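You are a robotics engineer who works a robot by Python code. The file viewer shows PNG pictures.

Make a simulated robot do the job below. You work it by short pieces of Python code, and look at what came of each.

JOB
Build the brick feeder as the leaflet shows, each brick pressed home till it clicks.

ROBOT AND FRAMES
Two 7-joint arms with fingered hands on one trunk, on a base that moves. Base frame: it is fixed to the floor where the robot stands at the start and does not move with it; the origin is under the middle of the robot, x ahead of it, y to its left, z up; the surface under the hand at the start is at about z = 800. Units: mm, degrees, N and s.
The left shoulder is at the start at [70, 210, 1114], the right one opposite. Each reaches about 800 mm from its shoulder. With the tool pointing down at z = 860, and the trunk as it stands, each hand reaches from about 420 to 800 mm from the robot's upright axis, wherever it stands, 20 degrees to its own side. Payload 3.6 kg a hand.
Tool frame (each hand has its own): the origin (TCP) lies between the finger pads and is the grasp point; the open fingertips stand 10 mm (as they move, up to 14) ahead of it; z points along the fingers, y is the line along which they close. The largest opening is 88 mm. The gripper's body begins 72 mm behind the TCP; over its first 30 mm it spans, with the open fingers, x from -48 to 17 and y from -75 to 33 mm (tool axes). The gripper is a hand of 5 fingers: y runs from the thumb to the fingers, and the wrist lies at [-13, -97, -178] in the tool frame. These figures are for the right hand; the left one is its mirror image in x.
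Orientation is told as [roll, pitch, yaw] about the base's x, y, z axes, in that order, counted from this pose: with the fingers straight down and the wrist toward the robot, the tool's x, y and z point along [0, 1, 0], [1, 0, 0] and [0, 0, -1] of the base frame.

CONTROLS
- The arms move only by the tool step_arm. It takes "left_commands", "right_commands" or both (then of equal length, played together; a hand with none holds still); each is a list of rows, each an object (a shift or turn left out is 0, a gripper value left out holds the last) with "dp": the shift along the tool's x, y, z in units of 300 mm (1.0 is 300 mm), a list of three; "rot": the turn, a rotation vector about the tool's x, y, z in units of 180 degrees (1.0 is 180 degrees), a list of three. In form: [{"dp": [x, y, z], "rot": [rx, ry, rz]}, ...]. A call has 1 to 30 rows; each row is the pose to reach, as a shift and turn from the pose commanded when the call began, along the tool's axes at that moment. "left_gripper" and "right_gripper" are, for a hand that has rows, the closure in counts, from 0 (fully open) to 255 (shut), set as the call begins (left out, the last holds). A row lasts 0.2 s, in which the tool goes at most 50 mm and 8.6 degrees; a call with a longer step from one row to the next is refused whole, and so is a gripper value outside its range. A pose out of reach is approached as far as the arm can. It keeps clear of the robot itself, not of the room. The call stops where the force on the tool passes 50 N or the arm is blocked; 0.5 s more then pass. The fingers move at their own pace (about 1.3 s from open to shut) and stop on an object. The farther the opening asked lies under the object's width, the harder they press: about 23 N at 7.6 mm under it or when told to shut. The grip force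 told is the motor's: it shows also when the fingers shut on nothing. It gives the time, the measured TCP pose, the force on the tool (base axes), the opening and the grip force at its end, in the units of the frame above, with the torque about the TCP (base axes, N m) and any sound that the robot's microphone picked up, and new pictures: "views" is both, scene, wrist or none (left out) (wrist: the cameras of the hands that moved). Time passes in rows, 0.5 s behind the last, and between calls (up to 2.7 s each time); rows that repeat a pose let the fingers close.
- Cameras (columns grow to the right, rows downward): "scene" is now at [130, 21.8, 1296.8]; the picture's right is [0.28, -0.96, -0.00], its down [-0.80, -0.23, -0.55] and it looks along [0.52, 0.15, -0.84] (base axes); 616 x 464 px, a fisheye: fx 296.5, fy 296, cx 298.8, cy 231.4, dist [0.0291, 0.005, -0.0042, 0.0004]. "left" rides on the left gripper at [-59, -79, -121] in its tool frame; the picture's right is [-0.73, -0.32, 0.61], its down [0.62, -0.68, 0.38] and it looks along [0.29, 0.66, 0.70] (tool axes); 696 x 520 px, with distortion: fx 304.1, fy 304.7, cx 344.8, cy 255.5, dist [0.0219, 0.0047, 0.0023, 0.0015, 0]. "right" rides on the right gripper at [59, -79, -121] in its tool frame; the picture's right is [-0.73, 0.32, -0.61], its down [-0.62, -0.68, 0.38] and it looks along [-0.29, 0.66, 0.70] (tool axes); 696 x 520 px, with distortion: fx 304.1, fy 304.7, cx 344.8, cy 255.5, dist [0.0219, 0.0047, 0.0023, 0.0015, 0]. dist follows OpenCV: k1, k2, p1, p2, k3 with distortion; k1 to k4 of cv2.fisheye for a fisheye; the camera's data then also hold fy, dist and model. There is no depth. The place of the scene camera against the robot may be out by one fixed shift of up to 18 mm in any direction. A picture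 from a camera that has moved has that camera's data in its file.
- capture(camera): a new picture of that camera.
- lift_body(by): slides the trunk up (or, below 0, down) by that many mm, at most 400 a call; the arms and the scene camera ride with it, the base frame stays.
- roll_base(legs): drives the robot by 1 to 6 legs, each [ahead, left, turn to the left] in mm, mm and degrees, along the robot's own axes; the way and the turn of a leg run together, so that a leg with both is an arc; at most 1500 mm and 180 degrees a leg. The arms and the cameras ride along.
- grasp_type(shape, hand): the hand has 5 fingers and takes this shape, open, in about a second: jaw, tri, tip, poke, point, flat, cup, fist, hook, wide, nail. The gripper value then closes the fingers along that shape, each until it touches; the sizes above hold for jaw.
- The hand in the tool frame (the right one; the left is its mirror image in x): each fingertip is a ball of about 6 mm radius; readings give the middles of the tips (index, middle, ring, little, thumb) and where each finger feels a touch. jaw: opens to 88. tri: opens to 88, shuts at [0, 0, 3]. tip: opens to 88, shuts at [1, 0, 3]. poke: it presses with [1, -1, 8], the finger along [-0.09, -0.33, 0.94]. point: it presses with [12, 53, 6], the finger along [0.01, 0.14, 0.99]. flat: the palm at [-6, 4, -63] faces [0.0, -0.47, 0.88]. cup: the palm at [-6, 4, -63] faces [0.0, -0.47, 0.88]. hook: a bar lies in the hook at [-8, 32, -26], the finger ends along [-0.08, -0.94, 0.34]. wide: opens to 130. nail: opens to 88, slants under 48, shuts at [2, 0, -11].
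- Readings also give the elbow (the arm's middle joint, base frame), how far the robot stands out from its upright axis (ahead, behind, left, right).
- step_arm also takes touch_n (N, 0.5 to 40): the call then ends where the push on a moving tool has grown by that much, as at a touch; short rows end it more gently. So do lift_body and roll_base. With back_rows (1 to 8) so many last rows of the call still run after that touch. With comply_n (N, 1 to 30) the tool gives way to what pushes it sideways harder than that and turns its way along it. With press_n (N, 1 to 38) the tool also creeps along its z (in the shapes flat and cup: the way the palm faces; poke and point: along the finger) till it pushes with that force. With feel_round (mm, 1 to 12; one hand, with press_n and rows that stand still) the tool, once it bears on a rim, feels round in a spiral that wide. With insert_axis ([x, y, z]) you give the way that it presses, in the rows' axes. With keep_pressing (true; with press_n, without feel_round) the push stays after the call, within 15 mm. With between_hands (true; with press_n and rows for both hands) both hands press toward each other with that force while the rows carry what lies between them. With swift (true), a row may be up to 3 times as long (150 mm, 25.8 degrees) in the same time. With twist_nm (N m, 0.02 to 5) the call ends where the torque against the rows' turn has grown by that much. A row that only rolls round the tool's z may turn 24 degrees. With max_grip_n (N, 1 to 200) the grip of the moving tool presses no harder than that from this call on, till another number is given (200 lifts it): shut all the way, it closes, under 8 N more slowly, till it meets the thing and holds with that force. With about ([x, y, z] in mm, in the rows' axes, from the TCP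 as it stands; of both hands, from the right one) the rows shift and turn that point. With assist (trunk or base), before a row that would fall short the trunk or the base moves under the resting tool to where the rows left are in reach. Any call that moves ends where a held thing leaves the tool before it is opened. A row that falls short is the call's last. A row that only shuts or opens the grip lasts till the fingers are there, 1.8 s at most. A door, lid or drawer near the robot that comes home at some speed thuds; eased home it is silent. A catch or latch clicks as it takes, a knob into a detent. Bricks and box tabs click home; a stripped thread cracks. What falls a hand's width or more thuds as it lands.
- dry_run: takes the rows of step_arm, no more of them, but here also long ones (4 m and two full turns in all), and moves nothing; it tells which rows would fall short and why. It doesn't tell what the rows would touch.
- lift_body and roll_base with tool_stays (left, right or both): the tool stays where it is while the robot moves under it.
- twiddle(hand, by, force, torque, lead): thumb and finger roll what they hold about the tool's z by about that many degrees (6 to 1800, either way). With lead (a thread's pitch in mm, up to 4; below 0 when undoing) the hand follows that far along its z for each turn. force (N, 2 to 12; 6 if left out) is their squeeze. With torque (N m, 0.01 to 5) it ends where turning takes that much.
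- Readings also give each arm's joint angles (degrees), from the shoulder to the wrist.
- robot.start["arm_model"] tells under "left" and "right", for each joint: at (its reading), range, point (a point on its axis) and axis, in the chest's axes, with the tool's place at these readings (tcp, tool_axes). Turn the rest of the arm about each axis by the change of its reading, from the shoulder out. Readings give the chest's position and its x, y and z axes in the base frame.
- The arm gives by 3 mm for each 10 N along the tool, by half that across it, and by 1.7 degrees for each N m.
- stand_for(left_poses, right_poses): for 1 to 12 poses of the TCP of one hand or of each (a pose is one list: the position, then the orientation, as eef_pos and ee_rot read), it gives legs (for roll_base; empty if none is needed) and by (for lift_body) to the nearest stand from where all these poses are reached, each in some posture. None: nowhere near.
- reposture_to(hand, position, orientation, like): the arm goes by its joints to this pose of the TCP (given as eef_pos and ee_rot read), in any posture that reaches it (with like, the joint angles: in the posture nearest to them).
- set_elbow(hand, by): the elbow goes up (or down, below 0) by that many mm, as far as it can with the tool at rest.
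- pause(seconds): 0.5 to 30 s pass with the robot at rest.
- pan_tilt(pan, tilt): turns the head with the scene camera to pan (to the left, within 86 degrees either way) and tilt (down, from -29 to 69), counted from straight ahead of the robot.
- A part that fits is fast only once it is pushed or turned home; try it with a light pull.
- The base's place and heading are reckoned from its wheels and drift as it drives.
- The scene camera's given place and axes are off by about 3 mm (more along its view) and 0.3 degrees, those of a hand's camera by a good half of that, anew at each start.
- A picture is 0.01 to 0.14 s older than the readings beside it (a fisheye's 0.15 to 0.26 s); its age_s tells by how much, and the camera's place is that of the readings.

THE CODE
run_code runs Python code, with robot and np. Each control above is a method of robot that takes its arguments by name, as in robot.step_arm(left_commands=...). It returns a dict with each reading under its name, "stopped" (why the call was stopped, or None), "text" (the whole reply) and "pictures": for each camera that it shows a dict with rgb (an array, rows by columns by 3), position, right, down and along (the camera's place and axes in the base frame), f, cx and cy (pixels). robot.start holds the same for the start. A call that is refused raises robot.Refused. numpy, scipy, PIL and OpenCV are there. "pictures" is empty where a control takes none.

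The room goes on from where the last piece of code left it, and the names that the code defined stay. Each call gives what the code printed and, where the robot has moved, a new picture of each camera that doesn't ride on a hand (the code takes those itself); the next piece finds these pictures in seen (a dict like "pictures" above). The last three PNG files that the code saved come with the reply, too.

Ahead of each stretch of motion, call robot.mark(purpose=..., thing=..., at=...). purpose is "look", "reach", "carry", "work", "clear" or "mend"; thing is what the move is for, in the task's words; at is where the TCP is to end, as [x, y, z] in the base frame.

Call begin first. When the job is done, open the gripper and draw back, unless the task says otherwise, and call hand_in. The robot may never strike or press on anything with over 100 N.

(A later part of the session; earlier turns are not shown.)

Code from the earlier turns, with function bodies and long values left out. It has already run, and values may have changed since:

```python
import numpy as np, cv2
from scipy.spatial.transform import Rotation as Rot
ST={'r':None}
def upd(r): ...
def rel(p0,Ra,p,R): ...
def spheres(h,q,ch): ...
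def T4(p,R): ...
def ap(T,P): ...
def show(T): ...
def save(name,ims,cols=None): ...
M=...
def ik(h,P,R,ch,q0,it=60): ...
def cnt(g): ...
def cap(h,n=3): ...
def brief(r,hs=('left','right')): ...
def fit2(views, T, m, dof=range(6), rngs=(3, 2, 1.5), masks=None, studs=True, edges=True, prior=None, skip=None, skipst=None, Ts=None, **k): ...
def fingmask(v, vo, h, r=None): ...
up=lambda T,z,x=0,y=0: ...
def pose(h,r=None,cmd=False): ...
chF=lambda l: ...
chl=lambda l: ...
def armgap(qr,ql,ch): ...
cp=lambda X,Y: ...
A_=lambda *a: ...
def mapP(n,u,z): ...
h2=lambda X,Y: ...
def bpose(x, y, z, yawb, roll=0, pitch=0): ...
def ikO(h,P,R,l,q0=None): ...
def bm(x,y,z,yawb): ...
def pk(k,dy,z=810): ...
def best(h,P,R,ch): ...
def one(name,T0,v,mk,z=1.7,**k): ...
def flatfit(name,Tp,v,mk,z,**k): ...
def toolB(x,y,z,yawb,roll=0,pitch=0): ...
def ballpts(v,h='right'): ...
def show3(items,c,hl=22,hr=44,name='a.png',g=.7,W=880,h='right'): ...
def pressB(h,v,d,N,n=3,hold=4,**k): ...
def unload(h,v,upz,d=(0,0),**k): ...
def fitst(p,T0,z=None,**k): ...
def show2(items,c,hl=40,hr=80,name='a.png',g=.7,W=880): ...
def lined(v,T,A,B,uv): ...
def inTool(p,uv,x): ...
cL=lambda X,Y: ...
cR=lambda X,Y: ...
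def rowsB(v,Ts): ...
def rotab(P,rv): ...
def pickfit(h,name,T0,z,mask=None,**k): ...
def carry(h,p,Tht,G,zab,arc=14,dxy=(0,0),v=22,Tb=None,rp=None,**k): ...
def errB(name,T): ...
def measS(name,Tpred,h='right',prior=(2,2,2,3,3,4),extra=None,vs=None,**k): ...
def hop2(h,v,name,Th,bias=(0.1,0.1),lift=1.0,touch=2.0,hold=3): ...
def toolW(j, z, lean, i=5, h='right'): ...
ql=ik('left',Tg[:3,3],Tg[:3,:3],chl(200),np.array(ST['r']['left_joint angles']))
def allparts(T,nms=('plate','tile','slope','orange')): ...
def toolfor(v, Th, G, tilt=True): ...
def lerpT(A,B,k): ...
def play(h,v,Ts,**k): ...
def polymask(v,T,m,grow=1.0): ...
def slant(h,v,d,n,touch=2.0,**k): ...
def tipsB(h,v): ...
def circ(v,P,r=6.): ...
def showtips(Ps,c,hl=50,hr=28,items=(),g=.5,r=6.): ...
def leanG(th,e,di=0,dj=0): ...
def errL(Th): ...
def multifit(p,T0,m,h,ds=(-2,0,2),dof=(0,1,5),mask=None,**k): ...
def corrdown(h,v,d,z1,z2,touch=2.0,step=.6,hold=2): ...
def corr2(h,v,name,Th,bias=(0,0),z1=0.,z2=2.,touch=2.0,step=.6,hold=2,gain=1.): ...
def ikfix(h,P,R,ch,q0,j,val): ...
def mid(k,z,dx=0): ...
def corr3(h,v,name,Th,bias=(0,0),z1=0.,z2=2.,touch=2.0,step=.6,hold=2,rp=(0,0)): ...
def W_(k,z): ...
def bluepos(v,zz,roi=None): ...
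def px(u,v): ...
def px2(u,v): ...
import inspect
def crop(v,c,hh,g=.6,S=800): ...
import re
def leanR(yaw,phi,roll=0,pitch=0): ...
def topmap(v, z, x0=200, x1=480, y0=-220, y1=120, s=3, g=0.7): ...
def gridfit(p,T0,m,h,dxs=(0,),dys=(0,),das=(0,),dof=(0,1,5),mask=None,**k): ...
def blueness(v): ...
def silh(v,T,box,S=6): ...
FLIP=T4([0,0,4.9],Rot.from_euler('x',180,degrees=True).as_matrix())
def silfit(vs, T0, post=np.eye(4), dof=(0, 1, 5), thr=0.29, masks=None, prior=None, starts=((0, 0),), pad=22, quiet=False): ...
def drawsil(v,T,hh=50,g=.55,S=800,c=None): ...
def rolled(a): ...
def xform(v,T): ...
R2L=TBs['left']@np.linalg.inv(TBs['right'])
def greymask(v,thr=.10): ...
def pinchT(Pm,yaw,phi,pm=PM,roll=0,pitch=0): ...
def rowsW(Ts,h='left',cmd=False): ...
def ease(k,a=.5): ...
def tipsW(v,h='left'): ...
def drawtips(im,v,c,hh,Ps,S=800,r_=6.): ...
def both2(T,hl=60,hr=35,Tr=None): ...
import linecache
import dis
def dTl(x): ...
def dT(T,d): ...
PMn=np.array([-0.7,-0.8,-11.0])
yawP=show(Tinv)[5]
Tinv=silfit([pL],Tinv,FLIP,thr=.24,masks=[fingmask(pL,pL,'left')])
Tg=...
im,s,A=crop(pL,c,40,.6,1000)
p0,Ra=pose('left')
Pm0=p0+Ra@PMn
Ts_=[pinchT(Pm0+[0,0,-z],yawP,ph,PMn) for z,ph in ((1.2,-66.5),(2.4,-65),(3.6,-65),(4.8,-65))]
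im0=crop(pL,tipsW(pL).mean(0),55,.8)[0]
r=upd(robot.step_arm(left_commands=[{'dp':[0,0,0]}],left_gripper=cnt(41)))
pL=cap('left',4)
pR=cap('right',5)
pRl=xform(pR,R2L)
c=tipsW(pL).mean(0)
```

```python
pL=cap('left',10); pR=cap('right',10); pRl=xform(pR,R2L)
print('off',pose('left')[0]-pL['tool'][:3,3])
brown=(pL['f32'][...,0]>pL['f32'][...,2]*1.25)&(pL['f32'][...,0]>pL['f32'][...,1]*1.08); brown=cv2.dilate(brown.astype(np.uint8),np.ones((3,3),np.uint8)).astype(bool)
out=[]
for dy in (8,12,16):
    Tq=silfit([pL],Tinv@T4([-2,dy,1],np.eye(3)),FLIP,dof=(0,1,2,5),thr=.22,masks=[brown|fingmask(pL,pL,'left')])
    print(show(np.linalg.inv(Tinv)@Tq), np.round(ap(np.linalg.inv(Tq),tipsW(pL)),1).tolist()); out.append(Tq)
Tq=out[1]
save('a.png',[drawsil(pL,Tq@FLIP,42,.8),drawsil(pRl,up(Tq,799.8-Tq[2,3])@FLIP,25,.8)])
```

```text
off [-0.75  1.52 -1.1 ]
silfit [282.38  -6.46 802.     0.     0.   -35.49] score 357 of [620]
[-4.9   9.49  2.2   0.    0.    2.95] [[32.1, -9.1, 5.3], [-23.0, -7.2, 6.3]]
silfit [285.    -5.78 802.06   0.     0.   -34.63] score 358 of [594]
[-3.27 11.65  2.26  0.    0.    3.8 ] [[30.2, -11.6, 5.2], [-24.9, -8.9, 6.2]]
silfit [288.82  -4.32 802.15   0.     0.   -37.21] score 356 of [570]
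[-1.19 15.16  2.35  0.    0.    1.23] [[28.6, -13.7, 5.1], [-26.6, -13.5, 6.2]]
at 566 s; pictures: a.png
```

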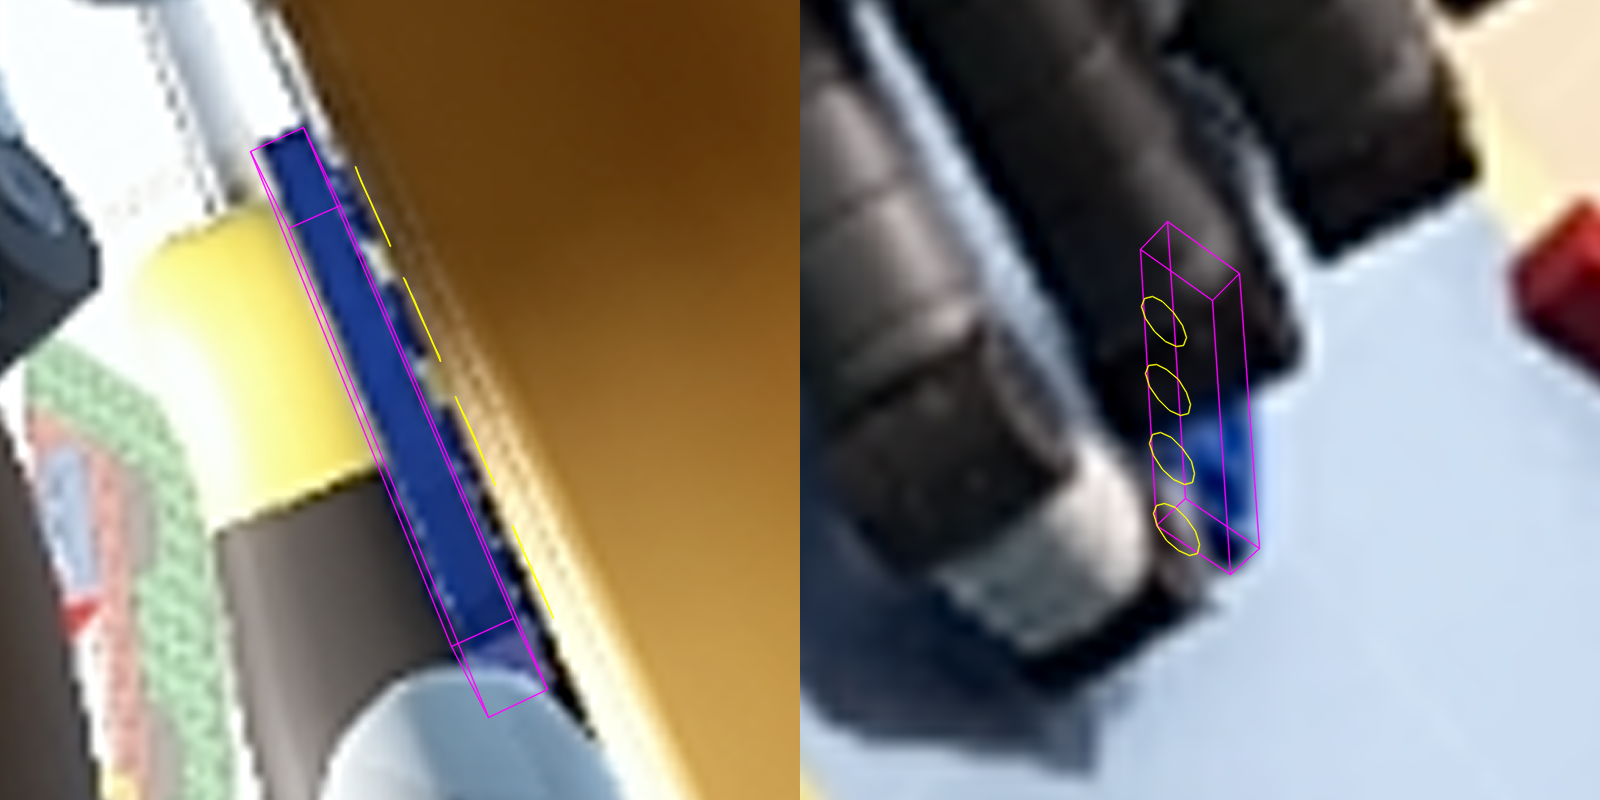

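```python
Tinv2=Tinv@T4([-3.0,12.2,0],Rot.from_euler('z',2.0,degrees=True).as_matrix()); 
p0,Ra=pose('left'); Pm0=p0+Ra@PMn
tc=ap(np.linalg.inv(Tinv2),tipsW(pL)).mean(0); print(tc)
d=Tinv2[:3,:3]@np.array([-tc[0]+0.8,-4.4-tc[1],0]); yawP=show(Tinv2)[5]
robot.mark(purpose='mend',thing='blue 1x4 plate',at=[float(x) for x in p0+d])
Ts_=[pinchT(Pm0+d*k+[0,0,z],yawP,ph,PMn) for k,z,ph in ((.1,2,-64.5),(.5,3,-63),(.9,3,-62),(1,2.5,-62))]
r=upd(robot.step_arm(left_commands=rowsW(Ts_))); brief(r,('left',))
pL=cap('left',10); pR=cap('right',10); pRl=xform(pR,R2L)
print('off',pose('left')[0]-pL['tool'][:3,3],np.round(ap(np.linalg.inv(Tinv2),tipsW(pL)),1).tolist())
Tq,e=fit2([pL],up(Tinv2,1.5)@FLIP,M['blue'],dof=(0,1,2),rngs=(4,3,2,1.5),masks=[fingmask(pL,pL,'left')],inner=True)
Tq=Tq@np.linalg.inv(FLIP); print(show(np.linalg.inv(Tinv2)@Tq),e, np.round(ap(np.linalg.inv(Tq),tipsW(pL)),1).tolist())
save('a.png',[drawsil(pL,Tq@FLIP,52,.8),drawsil(pRl,up(Tq,799.8-Tq[2,3])@FLIP,25,.8)])
```

```text
[  2.69 -10.71   7.99]
t=567.2 stopped=None
 left pos [287.8, -0.7, 803.8] rot [61.8, 0.0, -36.2] F [-0.7, -0.5, -0.1] M [-0.01, 0.0, -0.02] gap 41.4 grip 0.0 q [35, 27, -98, 96, -41, -66, 33]
   tips [[-0.4, 26.2, -10.3], [6.7, -2.3, -40.4], [-1.3, -25.7, -11.1]]
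  > stops so far: 1
off [-2.44  0.5  -1.62] [[27.4, -2.9, 10.2], [-24.5, -4.2, 9.7]]
[ 0.52  1.47  1.88  0.    0.   -0.  ] (0.36, 102) [[26.9, -4.4, 8.3], [-25.0, -5.7, 7.8]]
at 567 s; pictures: scene, a.png
```

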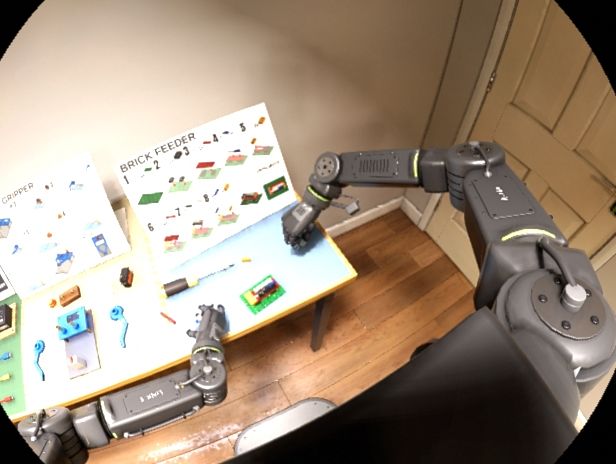

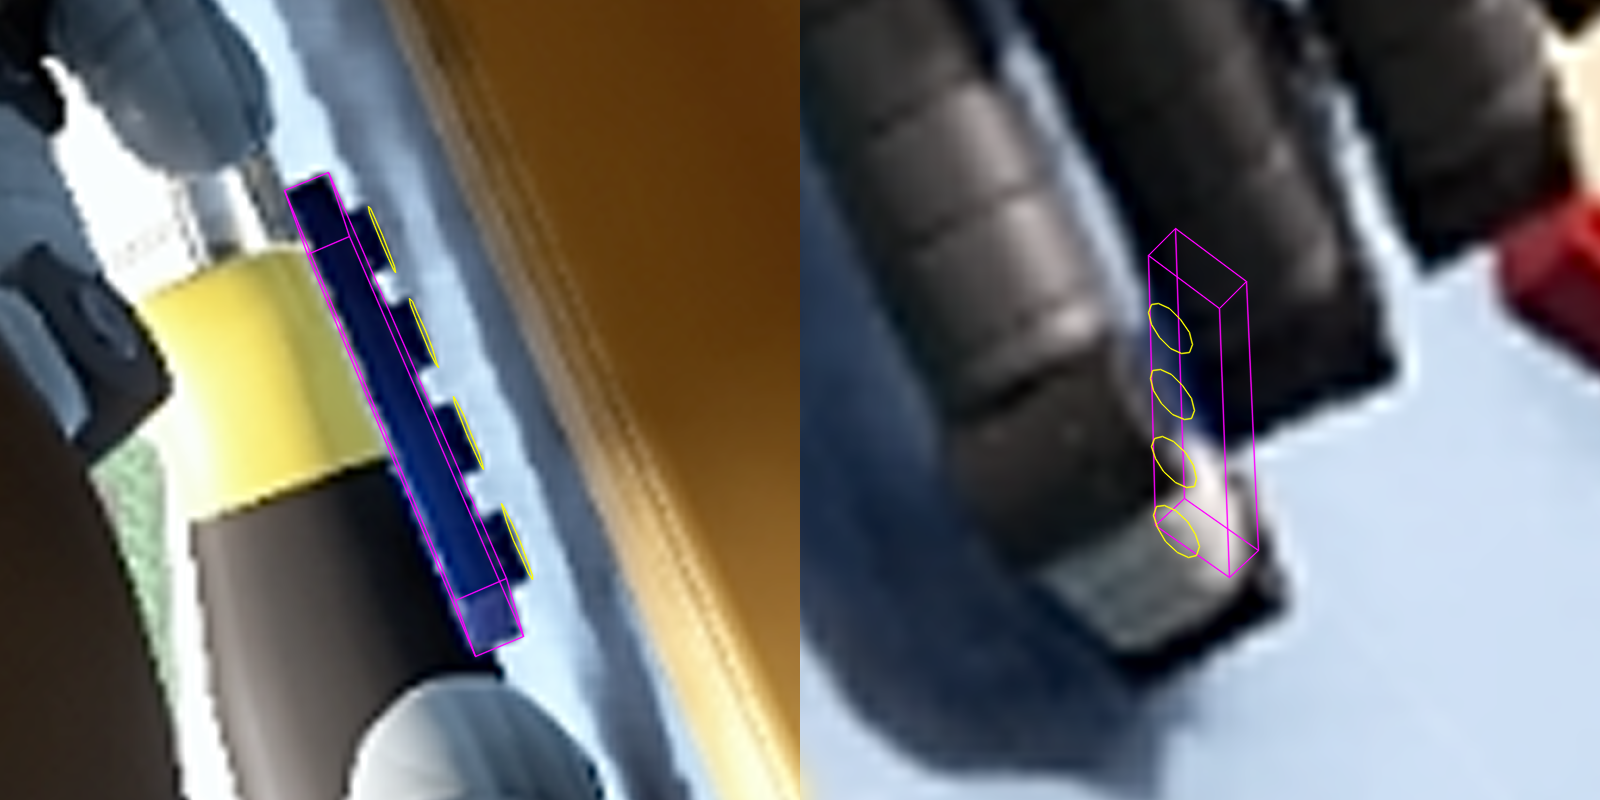

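```python
Tinv=up(Tq,799.8-Tq[2,3])
p0,Ra=pose('left'); d=Tinv[:3,:3]@np.array([0,0.7,0])
pts=[d+[0,0,-z] for z in (.8,1.6,2.4,3.2,4.0,4.8)]
r=upd(robot.step_arm(left_commands=[rel(p0,Ra,p0+q,Ra) for q in pts],touch_n=2.0)); brief(r,('left',))
r=upd(robot.step_arm(left_commands=[{'dp':[0,0,0]}],left_gripper=cnt(20),max_grip_n=1.5)); brief(r,('left',))
pL=cap('left',3); im0=crop(pL,tipsW(pL).mean(0),55,.8)[0]
p0,Ra=pose('left'); Pm0=p0+Ra@PMn; print(np.round(ap(np.linalg.inv(Tinv),np.array([Pm0])),1))
if 25<r['left_finger_gap']<34:
    zs=[3,6,8,9,9,9,9,9,8.5,8,7,6]; phs=np.linspace(-62,29,13)[1:]
    Ts_=[pinchT(Pm0+[0,0,z],yawP,ph,PMn) for z,ph in zip(zs,phs)]
    robot.mark(purpose='mend',thing='blue 1x4 plate',at=[float(x) for x in Ts_[-1][:3,3]])
    r=upd(robot.step_arm(left_commands=rowsW(Ts_))); brief(r,('left',))
pL=cap('left',6); pR=cap('right',6); pRl=xform(pR,R2L)
c=tipsW(pL).mean(0)
save('a.png',[crop(pL,c,50,.9)[0],crop(pRl,c,30,.8)[0]]); save('b.png',[im0])
```

```text
t=569.0 stopped=stopped in row 6 (left hand): the force on the tool changed by as much as was asked; the commanded pose now lies on the row's line, as far along as the tool got
 left pos [288.7, -0.1, 802.5] rot [61.8, 0.0, -36.2] F [0.9, 0.8, 1.7] M [0.0, 0.05, -0.01] gap 41.2 grip 0.0 q [34, 27, -98, 95, -41, -66, 33]
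   tips [[-0.4, 26.2, -10.3], [6.7, -2.3, -40.4], [-0.5, -26.9, -10.3]]
  > left_touch: [-, -, -, -, [-6.0, -24.4, -6.0]]
  > stops so far: 1
t=570.0 stopped=None
 left pos [288.6, 0.3, 802.6] rot [61.8, 0.0, -36.2] F [0.6, 0.4, 2.2] M [-0.02, 0.01, -0.02] gap 31.2 grip 1.5 q [34, 27, -98, 95, -41, -66, 33]
   tips [[-0.8, 22.6, -9.8], [7.2, -3.0, -41.9], [0.2, -22.0, -12.8]]
  > left_mean force: [-0.25, 0.05, 2.03]
  > left_touch: [[-5.0, 19.7, -5.2], -, -, -, [-4.5, -18.3, -4.7]]
  > stops so far: 1
[[-2.3 -5.   7.4]]
t=572.6 stopped=stopped in row 11 (left hand): the held thing left the tool; the commanded pose is now the measured one
 left pos [280.7, -8.4, 801.8] rot [-7.9, 0.3, -36.8] F [0.2, 0.1, 0.6] M [0.04, -0.03, -0.01] gap 25.8 grip 1.6 q [63, 34, -108, 90, 74, -22, -2]
   tips [[-2.5, 17.6, -11.1], [7.5, -2.6, -40.6], [-1.1, -17.3, -10.6]]
  > stops so far: 1
at 573 s; pictures: scene, a.png, b.png
```

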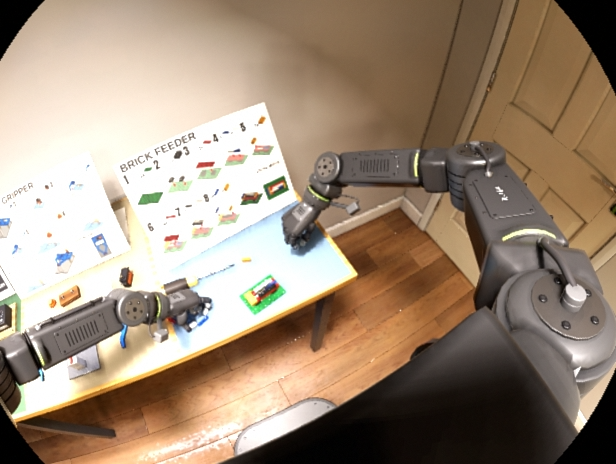

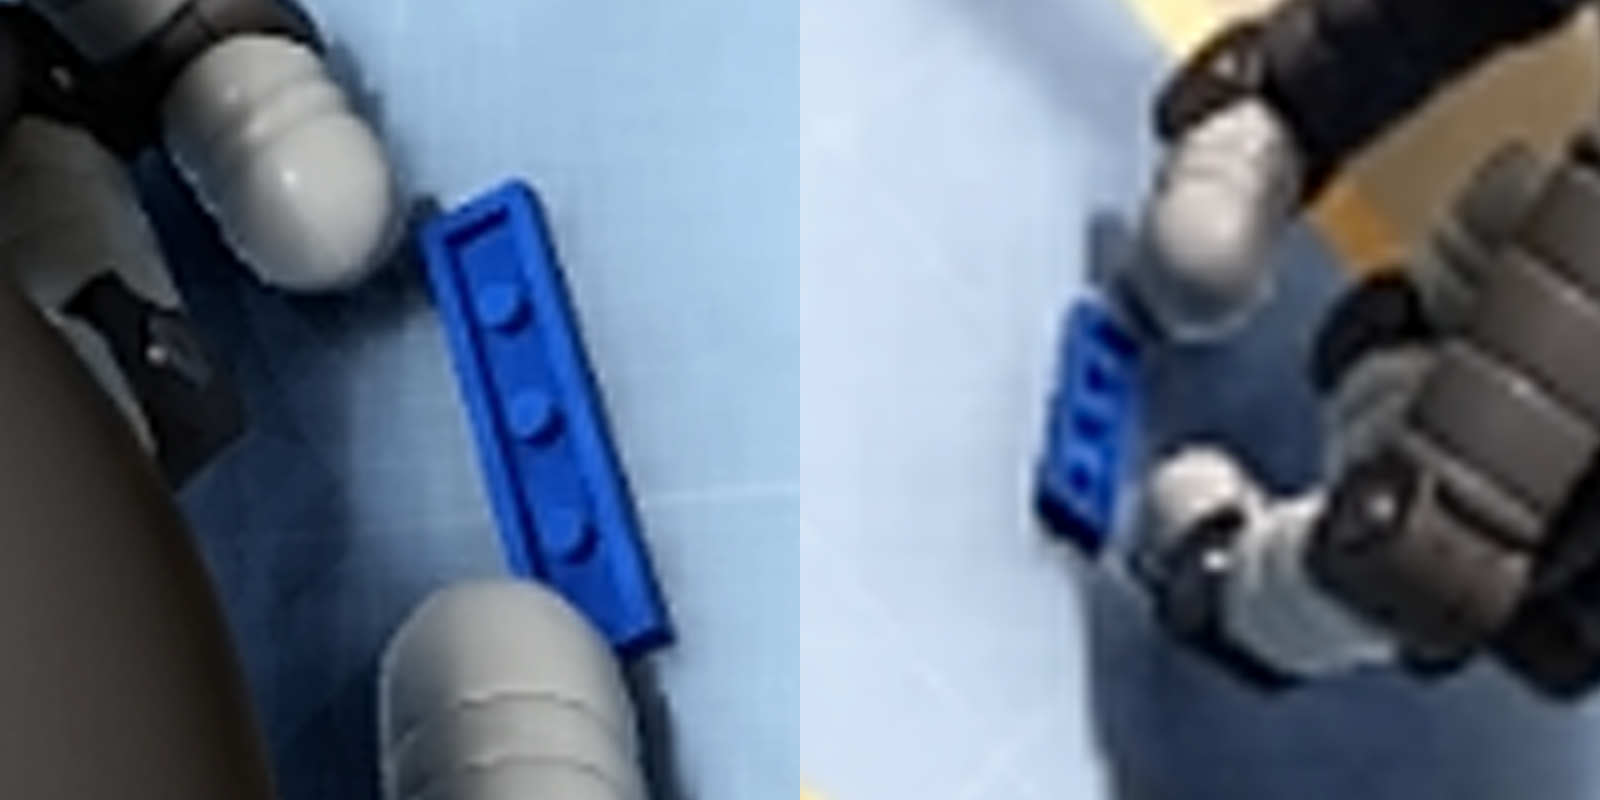

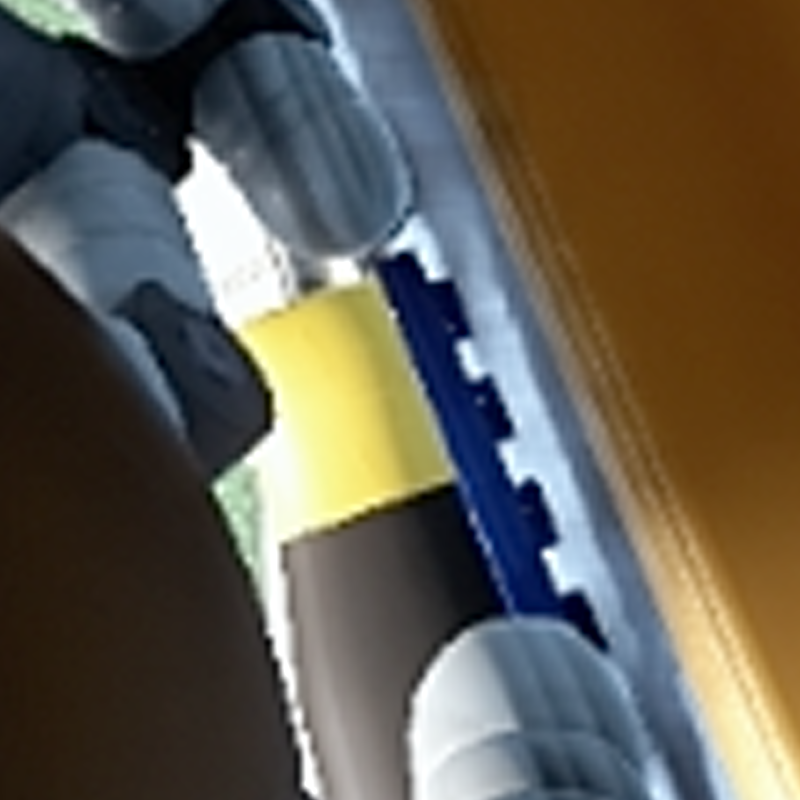

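```python
pL=cap('left',8); pR=cap('right',6); pRl=xform(pR,R2L)
Tinv=silfit([pL],Tinv@T4([0,-6,0],Rot.from_euler('z',-8,degrees=True).as_matrix()),FLIP,thr=.22,starts=((0,0),(0,-3),(2,3)),masks=[fingmask(pL,pL,'left')])
print(np.round(ap(np.linalg.inv(Tinv),tipsW(pL)),1),'off',pose('left')[0]-pL['tool'][:3,3])
both2(Tinv@FLIP,55,35)
ch=chl(155); qr=np.array(ST['r']['right_joint angles'])
for yaw in (122,132,142):
  for phi in (0,-12):
    q=qr.copy()
    for Pq in ([420,-180,860],[380,-90,850],[330,-30,830],[295,-3,810]):
        o=ik('right',np.array(Pq,float),leanR(yaw,phi),ch,q); q=o[0]
    print(yaw,phi,np.round(q).astype(int),round(o[1]))
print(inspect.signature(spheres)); 
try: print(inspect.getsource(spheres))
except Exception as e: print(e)
```

```text
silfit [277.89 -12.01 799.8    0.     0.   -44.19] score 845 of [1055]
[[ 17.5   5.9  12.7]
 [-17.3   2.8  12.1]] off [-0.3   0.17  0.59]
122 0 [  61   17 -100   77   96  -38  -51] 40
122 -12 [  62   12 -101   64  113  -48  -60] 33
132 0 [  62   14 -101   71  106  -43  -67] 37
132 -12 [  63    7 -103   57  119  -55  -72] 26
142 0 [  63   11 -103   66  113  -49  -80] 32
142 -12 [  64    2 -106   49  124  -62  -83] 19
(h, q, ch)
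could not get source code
at 573 s; pictures: a.png
```

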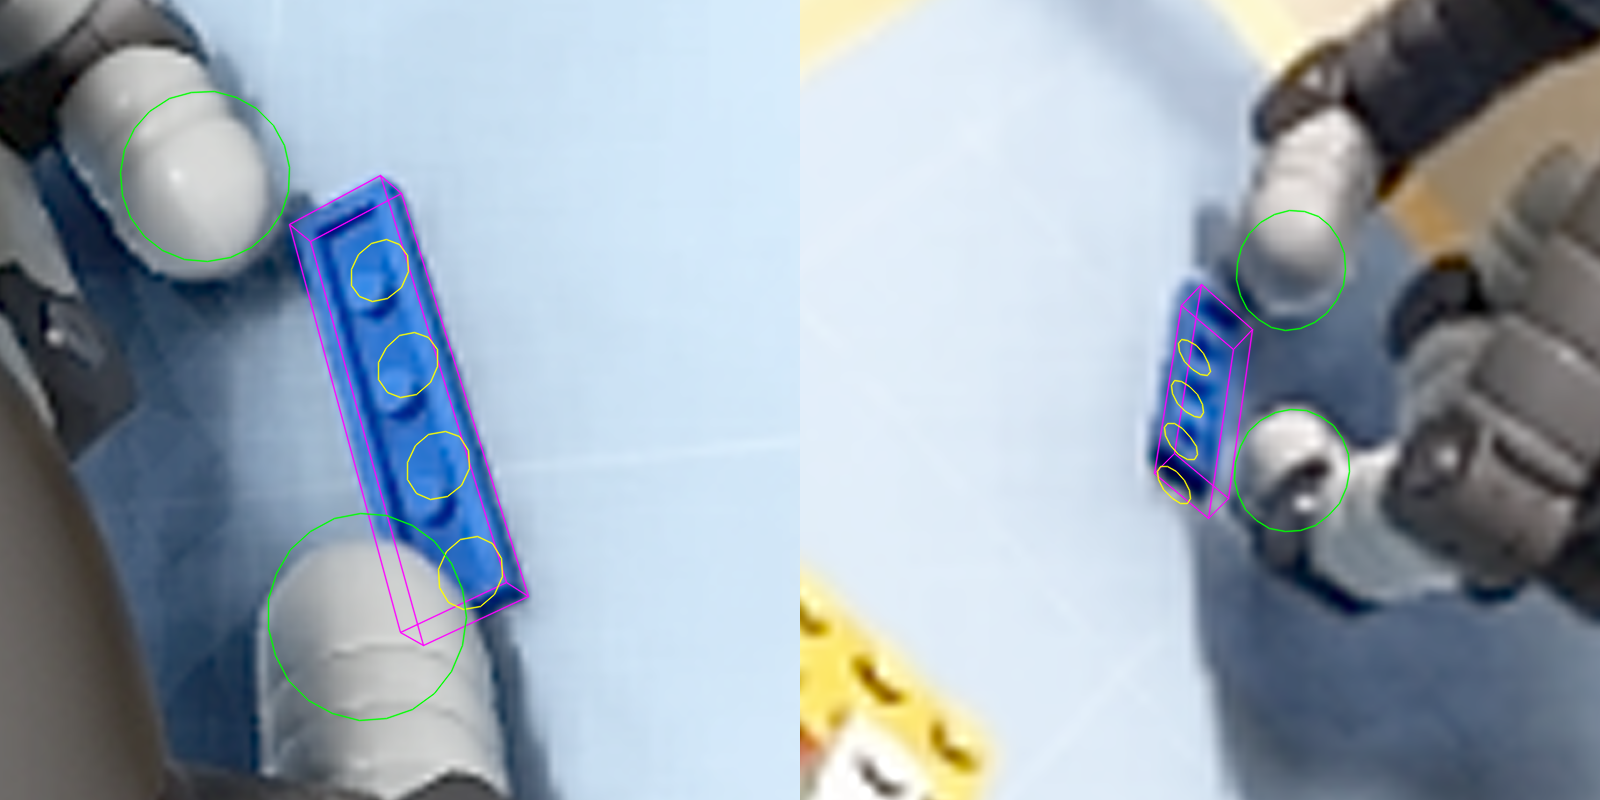

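```python
yawP=show(Tinv)[5]
p0,Ra=pose('left'); off=p0-pL['tool'][:3,3]; off[2]=0
Pm0=p0+Ra@PMn; Pm1=ap(Tinv,np.array([[0.3,1.0,12.5]]))[0]+off
n=7; TL=[]
for i in range(n):
    k=ease((i+1)/n); TL.append(pinchT(Pm0+(Pm1-Pm0)*k+[0,0,3*np.sin(np.pi*(i+1)/n)],-36.8+(yawP+36.8)*k,8+20*k,PMn,0,-.8*k))
q0,Rq=pose('right'); TRa=T4(q0,Rq); TRb=T4([400,-135,858],leanR(130,-4))
TR=[lerpT(TRa,TRb,ease((i+1)/n)) for i in range(n)]
robot.mark(purpose='mend',thing='blue 1x4 plate',at=[float(x) for x in TL[-1][:3,3]-[0,0,5]])
r=upd(robot.step_arm(left_commands=rowsW(TL),right_commands=rowsW(TR,'right'),left_gripper=cnt(39),right_gripper=cnt(2),max_grip_n=3)); brief(r)
pL=cap('left',8); pR=cap('right',8); pRl=xform(pR,R2L)
Tinv=silfit([pL],Tinv,FLIP,thr=.24,masks=[fingmask(pL,pL,'left')]); print(np.round(ap(np.linalg.inv(Tinv),tipsW(pL)),1),'off',pose('left')[0]-pL['tool'][:3,3],pose('right')[0]-pR['tool'][:3,3])
both2(Tinv@FLIP,60,70); save('b.png',[pR['rgb']])
```

```text
t=574.6 stopped=None
 left pos [276.9, -15.5, 803.3] rot [-27.3, -0.7, -43.7] F [0.3, 0.6, 0.3] M [-0.02, -0.01, 0.0] gap 39.4 grip 0.1 q [55, 30, -94, 71, 120, -44, -47]
   tips [[-0.2, 26.0, -10.9], [6.7, -3.1, -40.2], [-1.1, -25.5, -11.1]]
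 right pos [402.3, -135.8, 857.8] rot [4.1, 0.1, 130.0] F [-0.7, -0.7, 0.4] M [0.0, -0.03, 0.01] gap 4.6 grip 2.8 q [70, 33, -101, 70, 123, -57, -84]
   tips [[0.4, 4.5, 2.7], [-6.6, -2.9, -44.0], [-0.2, -6.4, 0.7]]
  > stops so far: 1
silfit [277.19 -10.9  799.8    0.     0.   -44.49] score 772 of [979]
[[ 28.1   1.8  12.5]
 [-23.4   0.4  12.4]] off [ 0.43 -0.59  1.1 ] [ 2.89  0.09 -1.31]
at 575 s; pictures: scene, a.png, b.png
```

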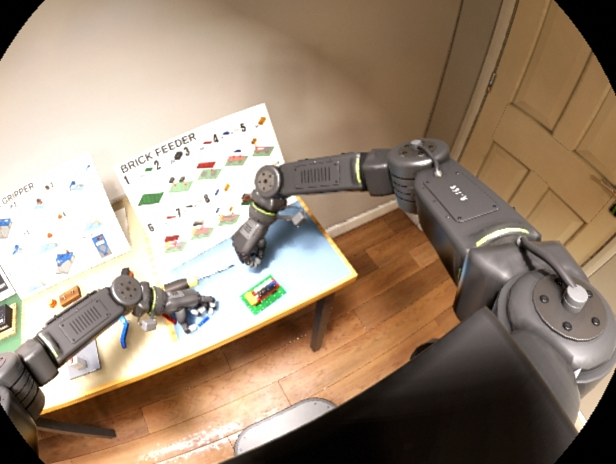

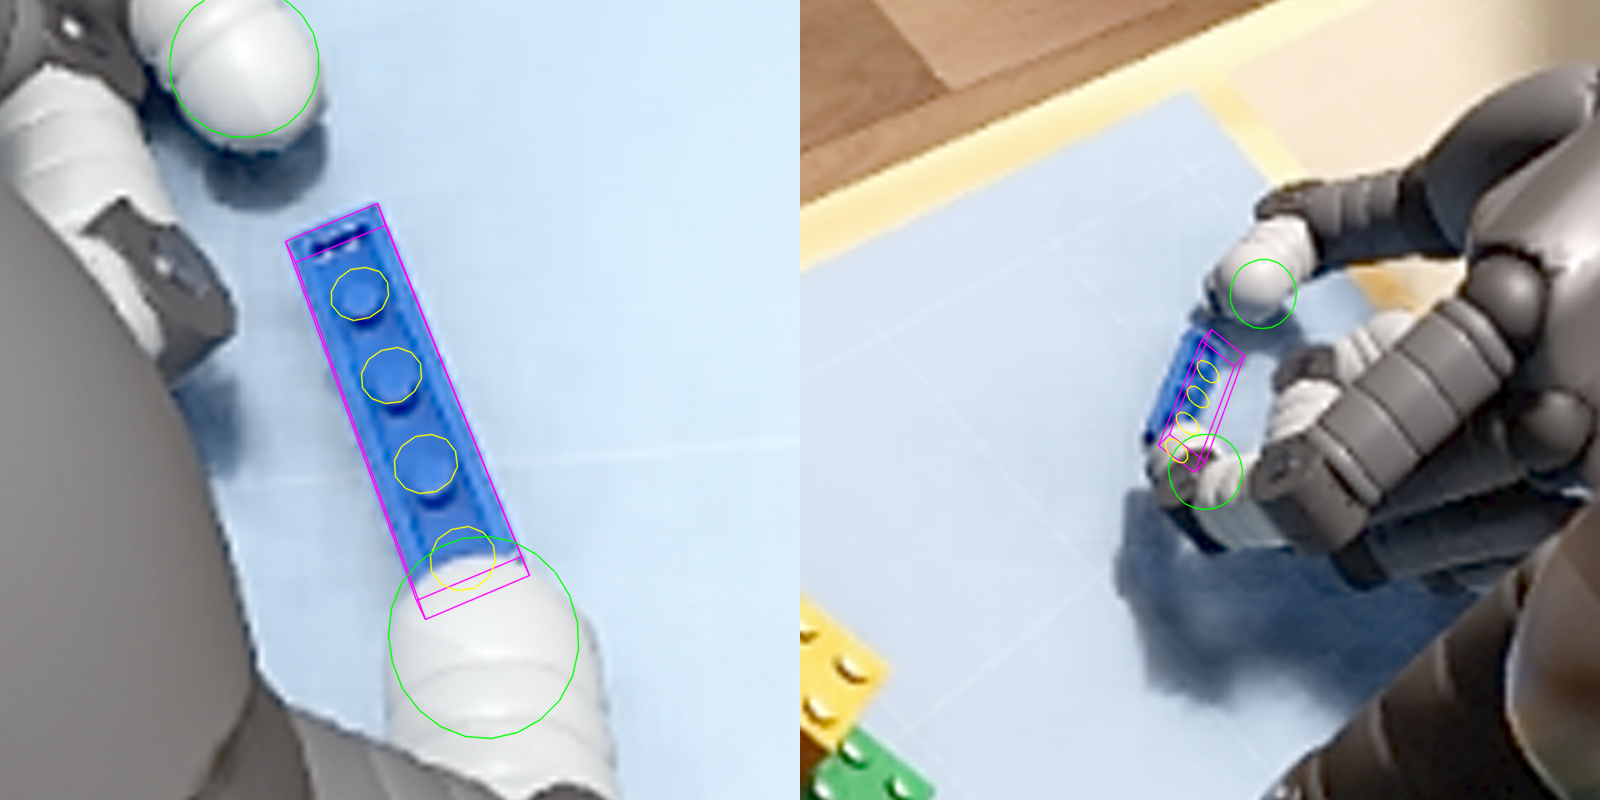

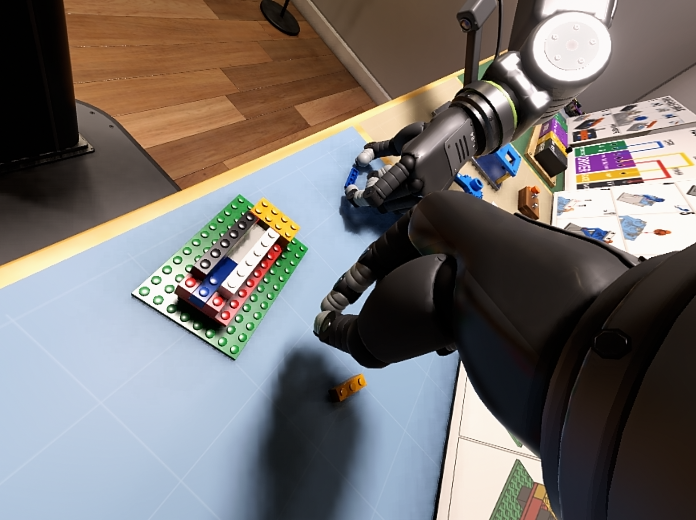

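```python
p0,Ra=pose('left'); d=Tinv[:3,:3]@np.array([-0.8,0.2,0])
pts=[d+[0,0,-z] for z in (2,3.5,4.5,5.5,6.5,7.5,8.5)]
r=upd(robot.step_arm(left_commands=[rel(p0,Ra,p0+q,Ra) for q in pts],touch_n=2.0)); brief(r,('left',))
p0,Ra=pose('left')
r=upd(robot.step_arm(left_commands=[rel(p0,Ra,p0+[0,0,-.4],Ra)]*5,left_gripper=cnt(20),max_grip_n=1.6)); brief(r,('left',))
pL=cap('left',4); print(np.round(ap(np.linalg.inv(Tinv),tipsW(pL)),1))
im0=crop(pL,tipsW(pL).mean(0),55,.9)[0]
p0,Ra=pose('left'); Pm0=p0+Ra@PMn; print(np.round(ap(np.linalg.inv(Tinv),np.array([Pm0])),1))
tpp=np.array(r['left_fingertips']); sep=tpp[0,1]-tpp[4,1]; print('sep',sep)
PMr=np.array([0,-1,2.]); ey=Tinv[:3,1]; ex=Tinv[:3,0]
if 38.5<sep<43.6 and r['left_grasp_force']>1:
    TL=[pinchT(Pm0+[0,0,z],yawP,ph,PMn) for z,ph in ((3.5,22),(6,6),(6.5,-12),(6.5,-30),(5.5,-47),(3.5,-61),(2,-68))]; TL+=[TL[-1]]*3
    q0,Rq=pose('right'); A_=q0+Rq@PMr; C_=Pm0+ey*27+ex*(-1.5)+[-2.7,1.8,0]; C_[2]=820; B_=np.array([375,-15,852.])
    TR=[]
    for k in (0.01,.04,.11,.22,.38,.56,.73,.87,.96,1):
        TR.append(pinchT((1-k)**2*A_+2*k*(1-k)*B_+k*k*C_,130+(yawP+180-130)*k,-4-5*k,PMr))
    robot.mark(purpose='mend',thing='blue 1x4 plate',at=[float(x) for x in TL[-1][:3,3]])
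    r=upd(robot.step_arm(left_commands=rowsW(TL),right_commands=rowsW(TR,'right'),swift=True)); brief(r)
pL=cap('left',6); pR=cap('right',6); pRl=xform(pR,R2L)
c=tipsW(pL).mean(0)+ey*8
save('a.png',[crop(pL,c,65,.8)[0],crop(pRl,c,75,.8)[0]]); save('b.png',[im0])
```

```text
t=576.5 stopped=stopped in row 7 (left hand): the force on the tool changed by as much as was asked; the commanded pose now lies on the row's line, as far along as the tool got
 left pos [276.1, -15.6, 797.4] rot [-27.3, -0.6, -43.6] F [-1.1, -0.9, 0.7] M [0.02, 0.0, -0.01] gap 40.3 grip 0.1 q [54, 29, -93, 70, 120, -44, -48]
   tips [[-0.2, 26.0, -10.9], [6.7, -3.1, -40.2], [0.1, -26.0, -12.5]]
  > left_touch: [-, -, -, -, [2.2, -21.1, -4.8]]
  > stops so far: 1
t=578.9 stopped=None
 left pos [276.2, -15.2, 797.2] rot [-27.3, -0.7, -43.6] F [0.3, -0.1, 1.1] M [0.0, 0.01, 0.0] gap 27.5 grip 1.6 q [54, 29, -93, 70, 120, -44, -48]
   tips [[-0.6, 19.5, -10.5], [6.6, -3.1, -41.6], [-0.9, -21.9, -11.4]]
  > left_mean force: [-0.13, 0.16, 1.08]
  > left_touch: [[-0.7, 15.2, -9.3], -, -, -, [0.3, -16.5, -9.2]]
  > stops so far: 1
[[ 22.5   2.4   7.3]
 [-18.9   2.    7.8]]
[[1.3 0.6 7.5]]
sep 41.4
t=581.6 stopped=None
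 left pos [284.7, -5.6, 806.6] rot [68.0, 0.0, -44.5] F [-0.4, -1.0, 3.1] M [-0.03, 0.04, -0.03] gap 24.7 grip 1.7 q [24, 30, -87, 95, -56, -54, 27]
   tips [[-2.3, 17.6, -11.0], [6.6, -3.1, -41.6], [-0.3, -19.1, -11.7]]
 right pos [293.1, 13.1, 824.0] rot [9.1, 0.3, 135.6] F [-1.1, 0.2, -0.5] M [0.01, -0.05, 0.02] gap 4.6 grip 2.9 q [65, 4, -102, 50, 121, -58, -77]
   tips [[0.4, 4.5, 2.7], [-6.6, -2.9, -44.0], [-0.2, -6.4, 0.7]]
  > left_touch: [[-4.8, 15.6, -9.7], -, -, -, [-4.6, -16.0, -10.7]]
  > stops so far: 1
at 582 s; pictures: scene, a.png, b.png
```

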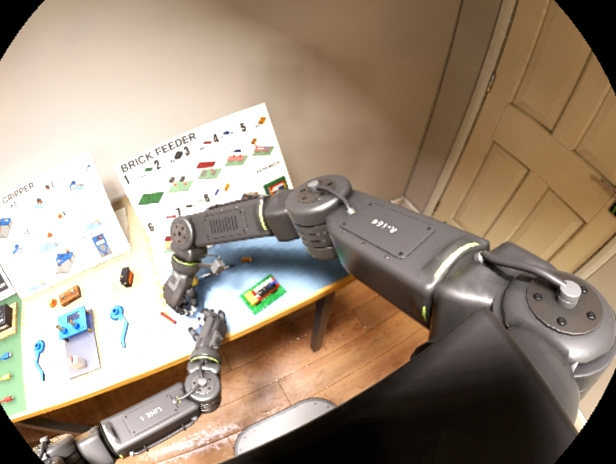

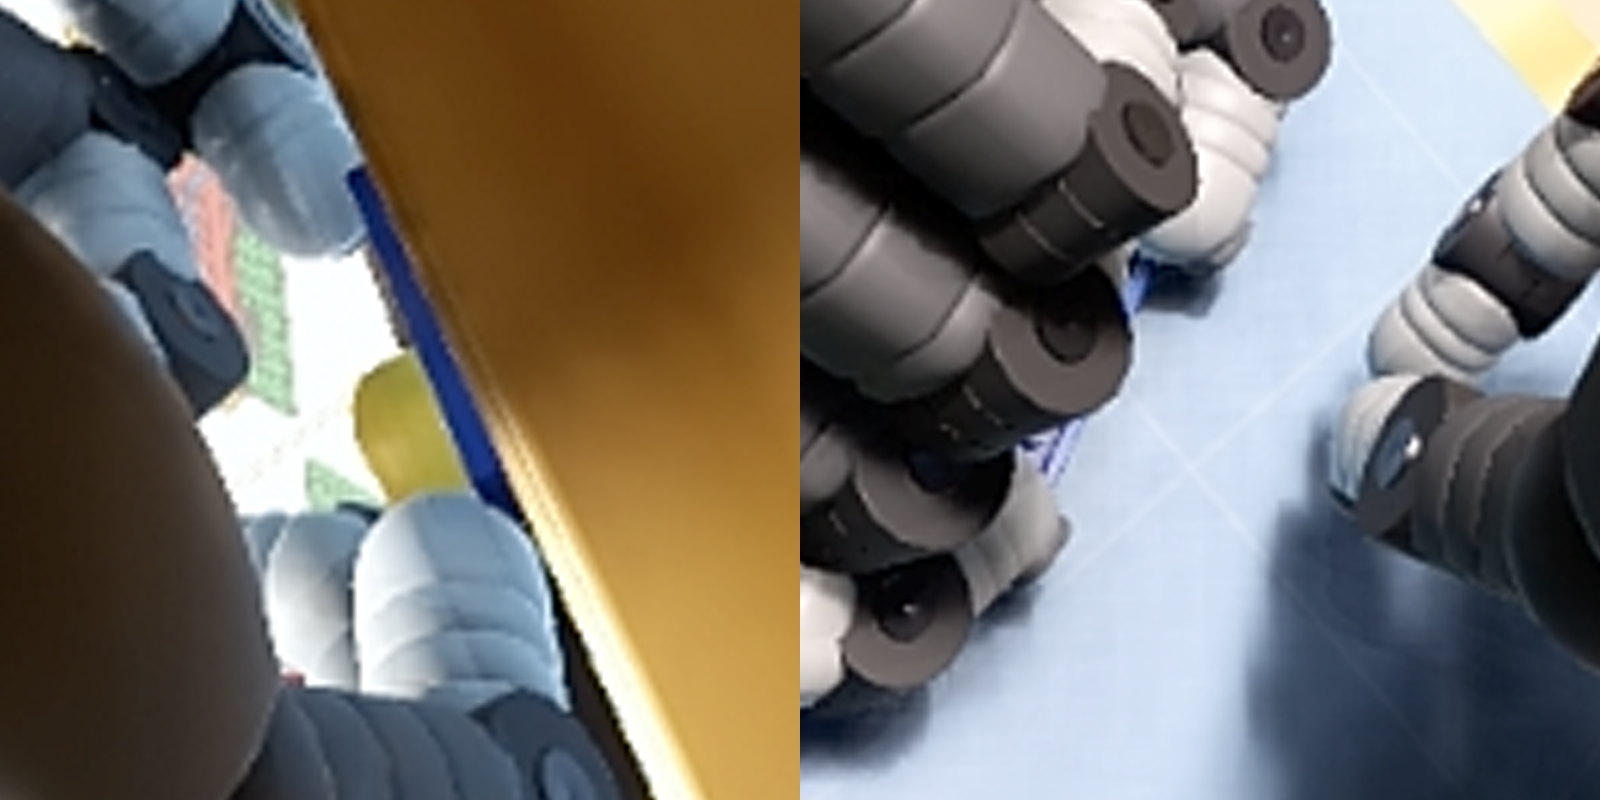

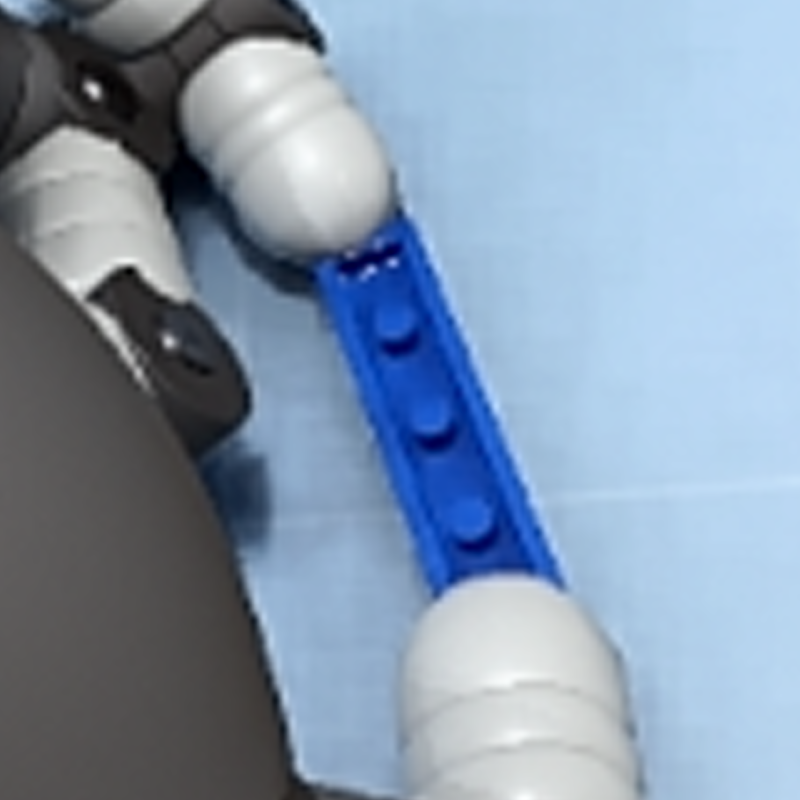

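```python
from scipy.interpolate import PchipInterpolator as PI
def spl(keys,n):
    # keys: (row, x,y,z,yaw,lean)
    K=np.array(keys,float); f_=PI(K[:,0],K[:,1:]); return [f_(i+1) for i in range(n)]
p0,Ra=pose('left'); L0=p0+Ra@PMn; q0,Rq=pose('right'); R0=q0+Rq@PMr
n=19
KL=spl([(0,*L0,yawP,-68),(2,*(L0+[0,0,10]),yawP,-68),(4,*(L0+[-22,14,32]),yawP,-66),(8,215,85,868,-48,-45),(13,228,122,880,-55,-12),(19,228,122,880,-55,-12)],n)
Gp=ap(Tinv,np.array([[0,0,24.]]))[0]+[-2.7,1.8,-1.2]
KR=spl([(0,*R0,135.6,-9),(3,*(R0+[6,0,10]),135.6,-9),(6,*(R0+[8,-4,18]),130,-7),(12,*(Gp+[8,4,14]),86,-2),(17,*(Gp+[0,0,3]),49,0),(19,*Gp,yawP+90,0)],n)
TL=[pinchT(k[:3],k[3],k[4],PMn) for k in KL]; TR=[pinchT(k[:3],k[3],k[4],PMr,0,-1.5*min(1,i/12)) for i,k in enumerate(KR)]
def steps(Ts,h):
    p,R=pose(h); Ts=[T4(p,R)]+Ts
    return max(np.linalg.norm(b[:3,3]-a[:3,3]) for a,b in zip(Ts,Ts[1:])),max(np.degrees(Rot.from_matrix(b[:3,:3]@a[:3,:3].T).magnitude()) for a,b in zip(Ts,Ts[1:]))
print(steps(TL,'left'),steps(TR,'right'))
ch=chl(155); ql=np.array(ST['r']['left_joint angles']); qr=np.array(ST['r']['right_joint angles'])
print('now',np.round(armgap(qr,ql,ch).min()))
for i in range(0,n,2):
    ol=ik('left',TL[i][:3,3],TL[i][:3,:3],ch,ql); ql=ol[0]; orr=ik('right',TR[i][:3,3],TR[i][:3,:3],ch,qr); qr=orr[0]
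    print(i,np.round(ql).astype(int),round(ol[1]),np.round(qr).astype(int),round(orr[1]),np.round(armgap(qr,ql,ch).min()))
print(robot.dry_run(left_commands=rowsW(TL),right_commands=rowsW(TR,'right'))['text'][:700])
```

```text
Traceback (most recent call last):
  File "code351", line 14, in <module>
    print(steps(TL,'left'),steps(TR,'right'))
          ~~~~~^^^^^^^^^^^
  File "code351", line 13, in steps
    return max(np.linalg.norm(b[:3,3]-a[:3,3]) for a,b in zip(Ts,Ts[1:])),max(np.degrees(Rot.from_matrix(b[:3,:3]@a[:3,:3].T).magnitude()) for a,b in zip(Ts,Ts[1:]))
                                                                          ~~~^^^^^^^^^^^^^^^^^^^^^^^^^^^^^^^^^^^^^^^^^^^^^^^^^^^^^^^^^^^^^^^^^^^^^^^^^^^^^^^^^^^^^^^^
  File "code351", line 13, in <genexpr>
    return max(np.linalg.norm(b[:3,3]-a[:3,3]) for a,b in zip(Ts,Ts[1:])),max(np.degrees(Rot.from_matrix(b[:3,:3]@a[:3,:3].T).magnitude()) for a,b in zip(Ts,Ts[1:]))
                                                                                         ~~~~~~~~~~~~~~~^^^^^^^^^^^^^^^^^^^^^
ValueError: Non-positive determinant (left-handed or null coordinate frame) in rotation matrix 0: [[762073.69 762073.69 762073.69]
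 [762073.69 762073.69 762073.69]
 [762073.69 762073.69 762073.69]].
at 582 s; pictures: none, as the robot has not moved
```

```python
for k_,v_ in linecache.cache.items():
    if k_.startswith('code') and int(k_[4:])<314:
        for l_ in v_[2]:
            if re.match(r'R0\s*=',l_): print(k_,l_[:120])
import ast,builtins
def gl(c): 
    return {i.argval for i in dis.get_instructions(c) if i.opname=='LOAD_GLOBAL'}.union(*[gl(x) for x in c.co_consts if hasattr(x,'co_names')])
used={}
for n_,f_ in list(globals().items()):
    if hasattr(f_,'__code__') and f_.__code__.co_filename.startswith(('code','<string>')):
        fn=f_.__code__.co_filename
        if fn=='<string>' or int(fn[4:])<314:
            for g_ in gl(f_.__code__): used.setdefault(g_,[]).append(n_)
asg=set()
for k_,v_ in linecache.cache.items():
    if k_.startswith('code') and int(k_[4:])>=314:
        try: tr_=ast.parse(''.join(v_[2]))
        except: continue
        def walk(nd):
            if isinstance(nd,(ast.FunctionDef,)): asg.add(nd.name); return
            if isinstance(nd,(ast.ListComp,ast.GeneratorExp,ast.DictComp,ast.SetComp,ast.Lambda)): return
            if isinstance(nd,ast.Name) and isinstance(nd.ctx,ast.Store): asg.add(nd.id)
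            for ch_ in ast.iter_child_nodes(nd): walk(ch_)
        walk(tr_)
for a_ in sorted(asg&set(used)): print(a_,used[a_][:8])
print(sorted(g_ for g_ in used if not callable(globals().get(g_)) and not hasattr(builtins,g_)))
```

```text
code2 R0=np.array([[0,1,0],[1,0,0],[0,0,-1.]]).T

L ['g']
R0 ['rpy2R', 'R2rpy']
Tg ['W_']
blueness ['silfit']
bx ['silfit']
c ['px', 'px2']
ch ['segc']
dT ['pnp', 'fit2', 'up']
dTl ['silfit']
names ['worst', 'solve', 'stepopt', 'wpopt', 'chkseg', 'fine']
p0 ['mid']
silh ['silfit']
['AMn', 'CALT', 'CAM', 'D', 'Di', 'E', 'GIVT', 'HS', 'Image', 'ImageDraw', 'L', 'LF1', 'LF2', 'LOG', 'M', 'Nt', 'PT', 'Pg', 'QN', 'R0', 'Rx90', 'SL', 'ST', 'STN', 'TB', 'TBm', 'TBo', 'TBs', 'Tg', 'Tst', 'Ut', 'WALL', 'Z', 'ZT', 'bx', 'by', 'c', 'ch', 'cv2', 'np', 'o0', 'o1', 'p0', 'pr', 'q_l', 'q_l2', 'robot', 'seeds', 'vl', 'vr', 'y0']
at 582 s; pictures: none, as the robot has not moved
```

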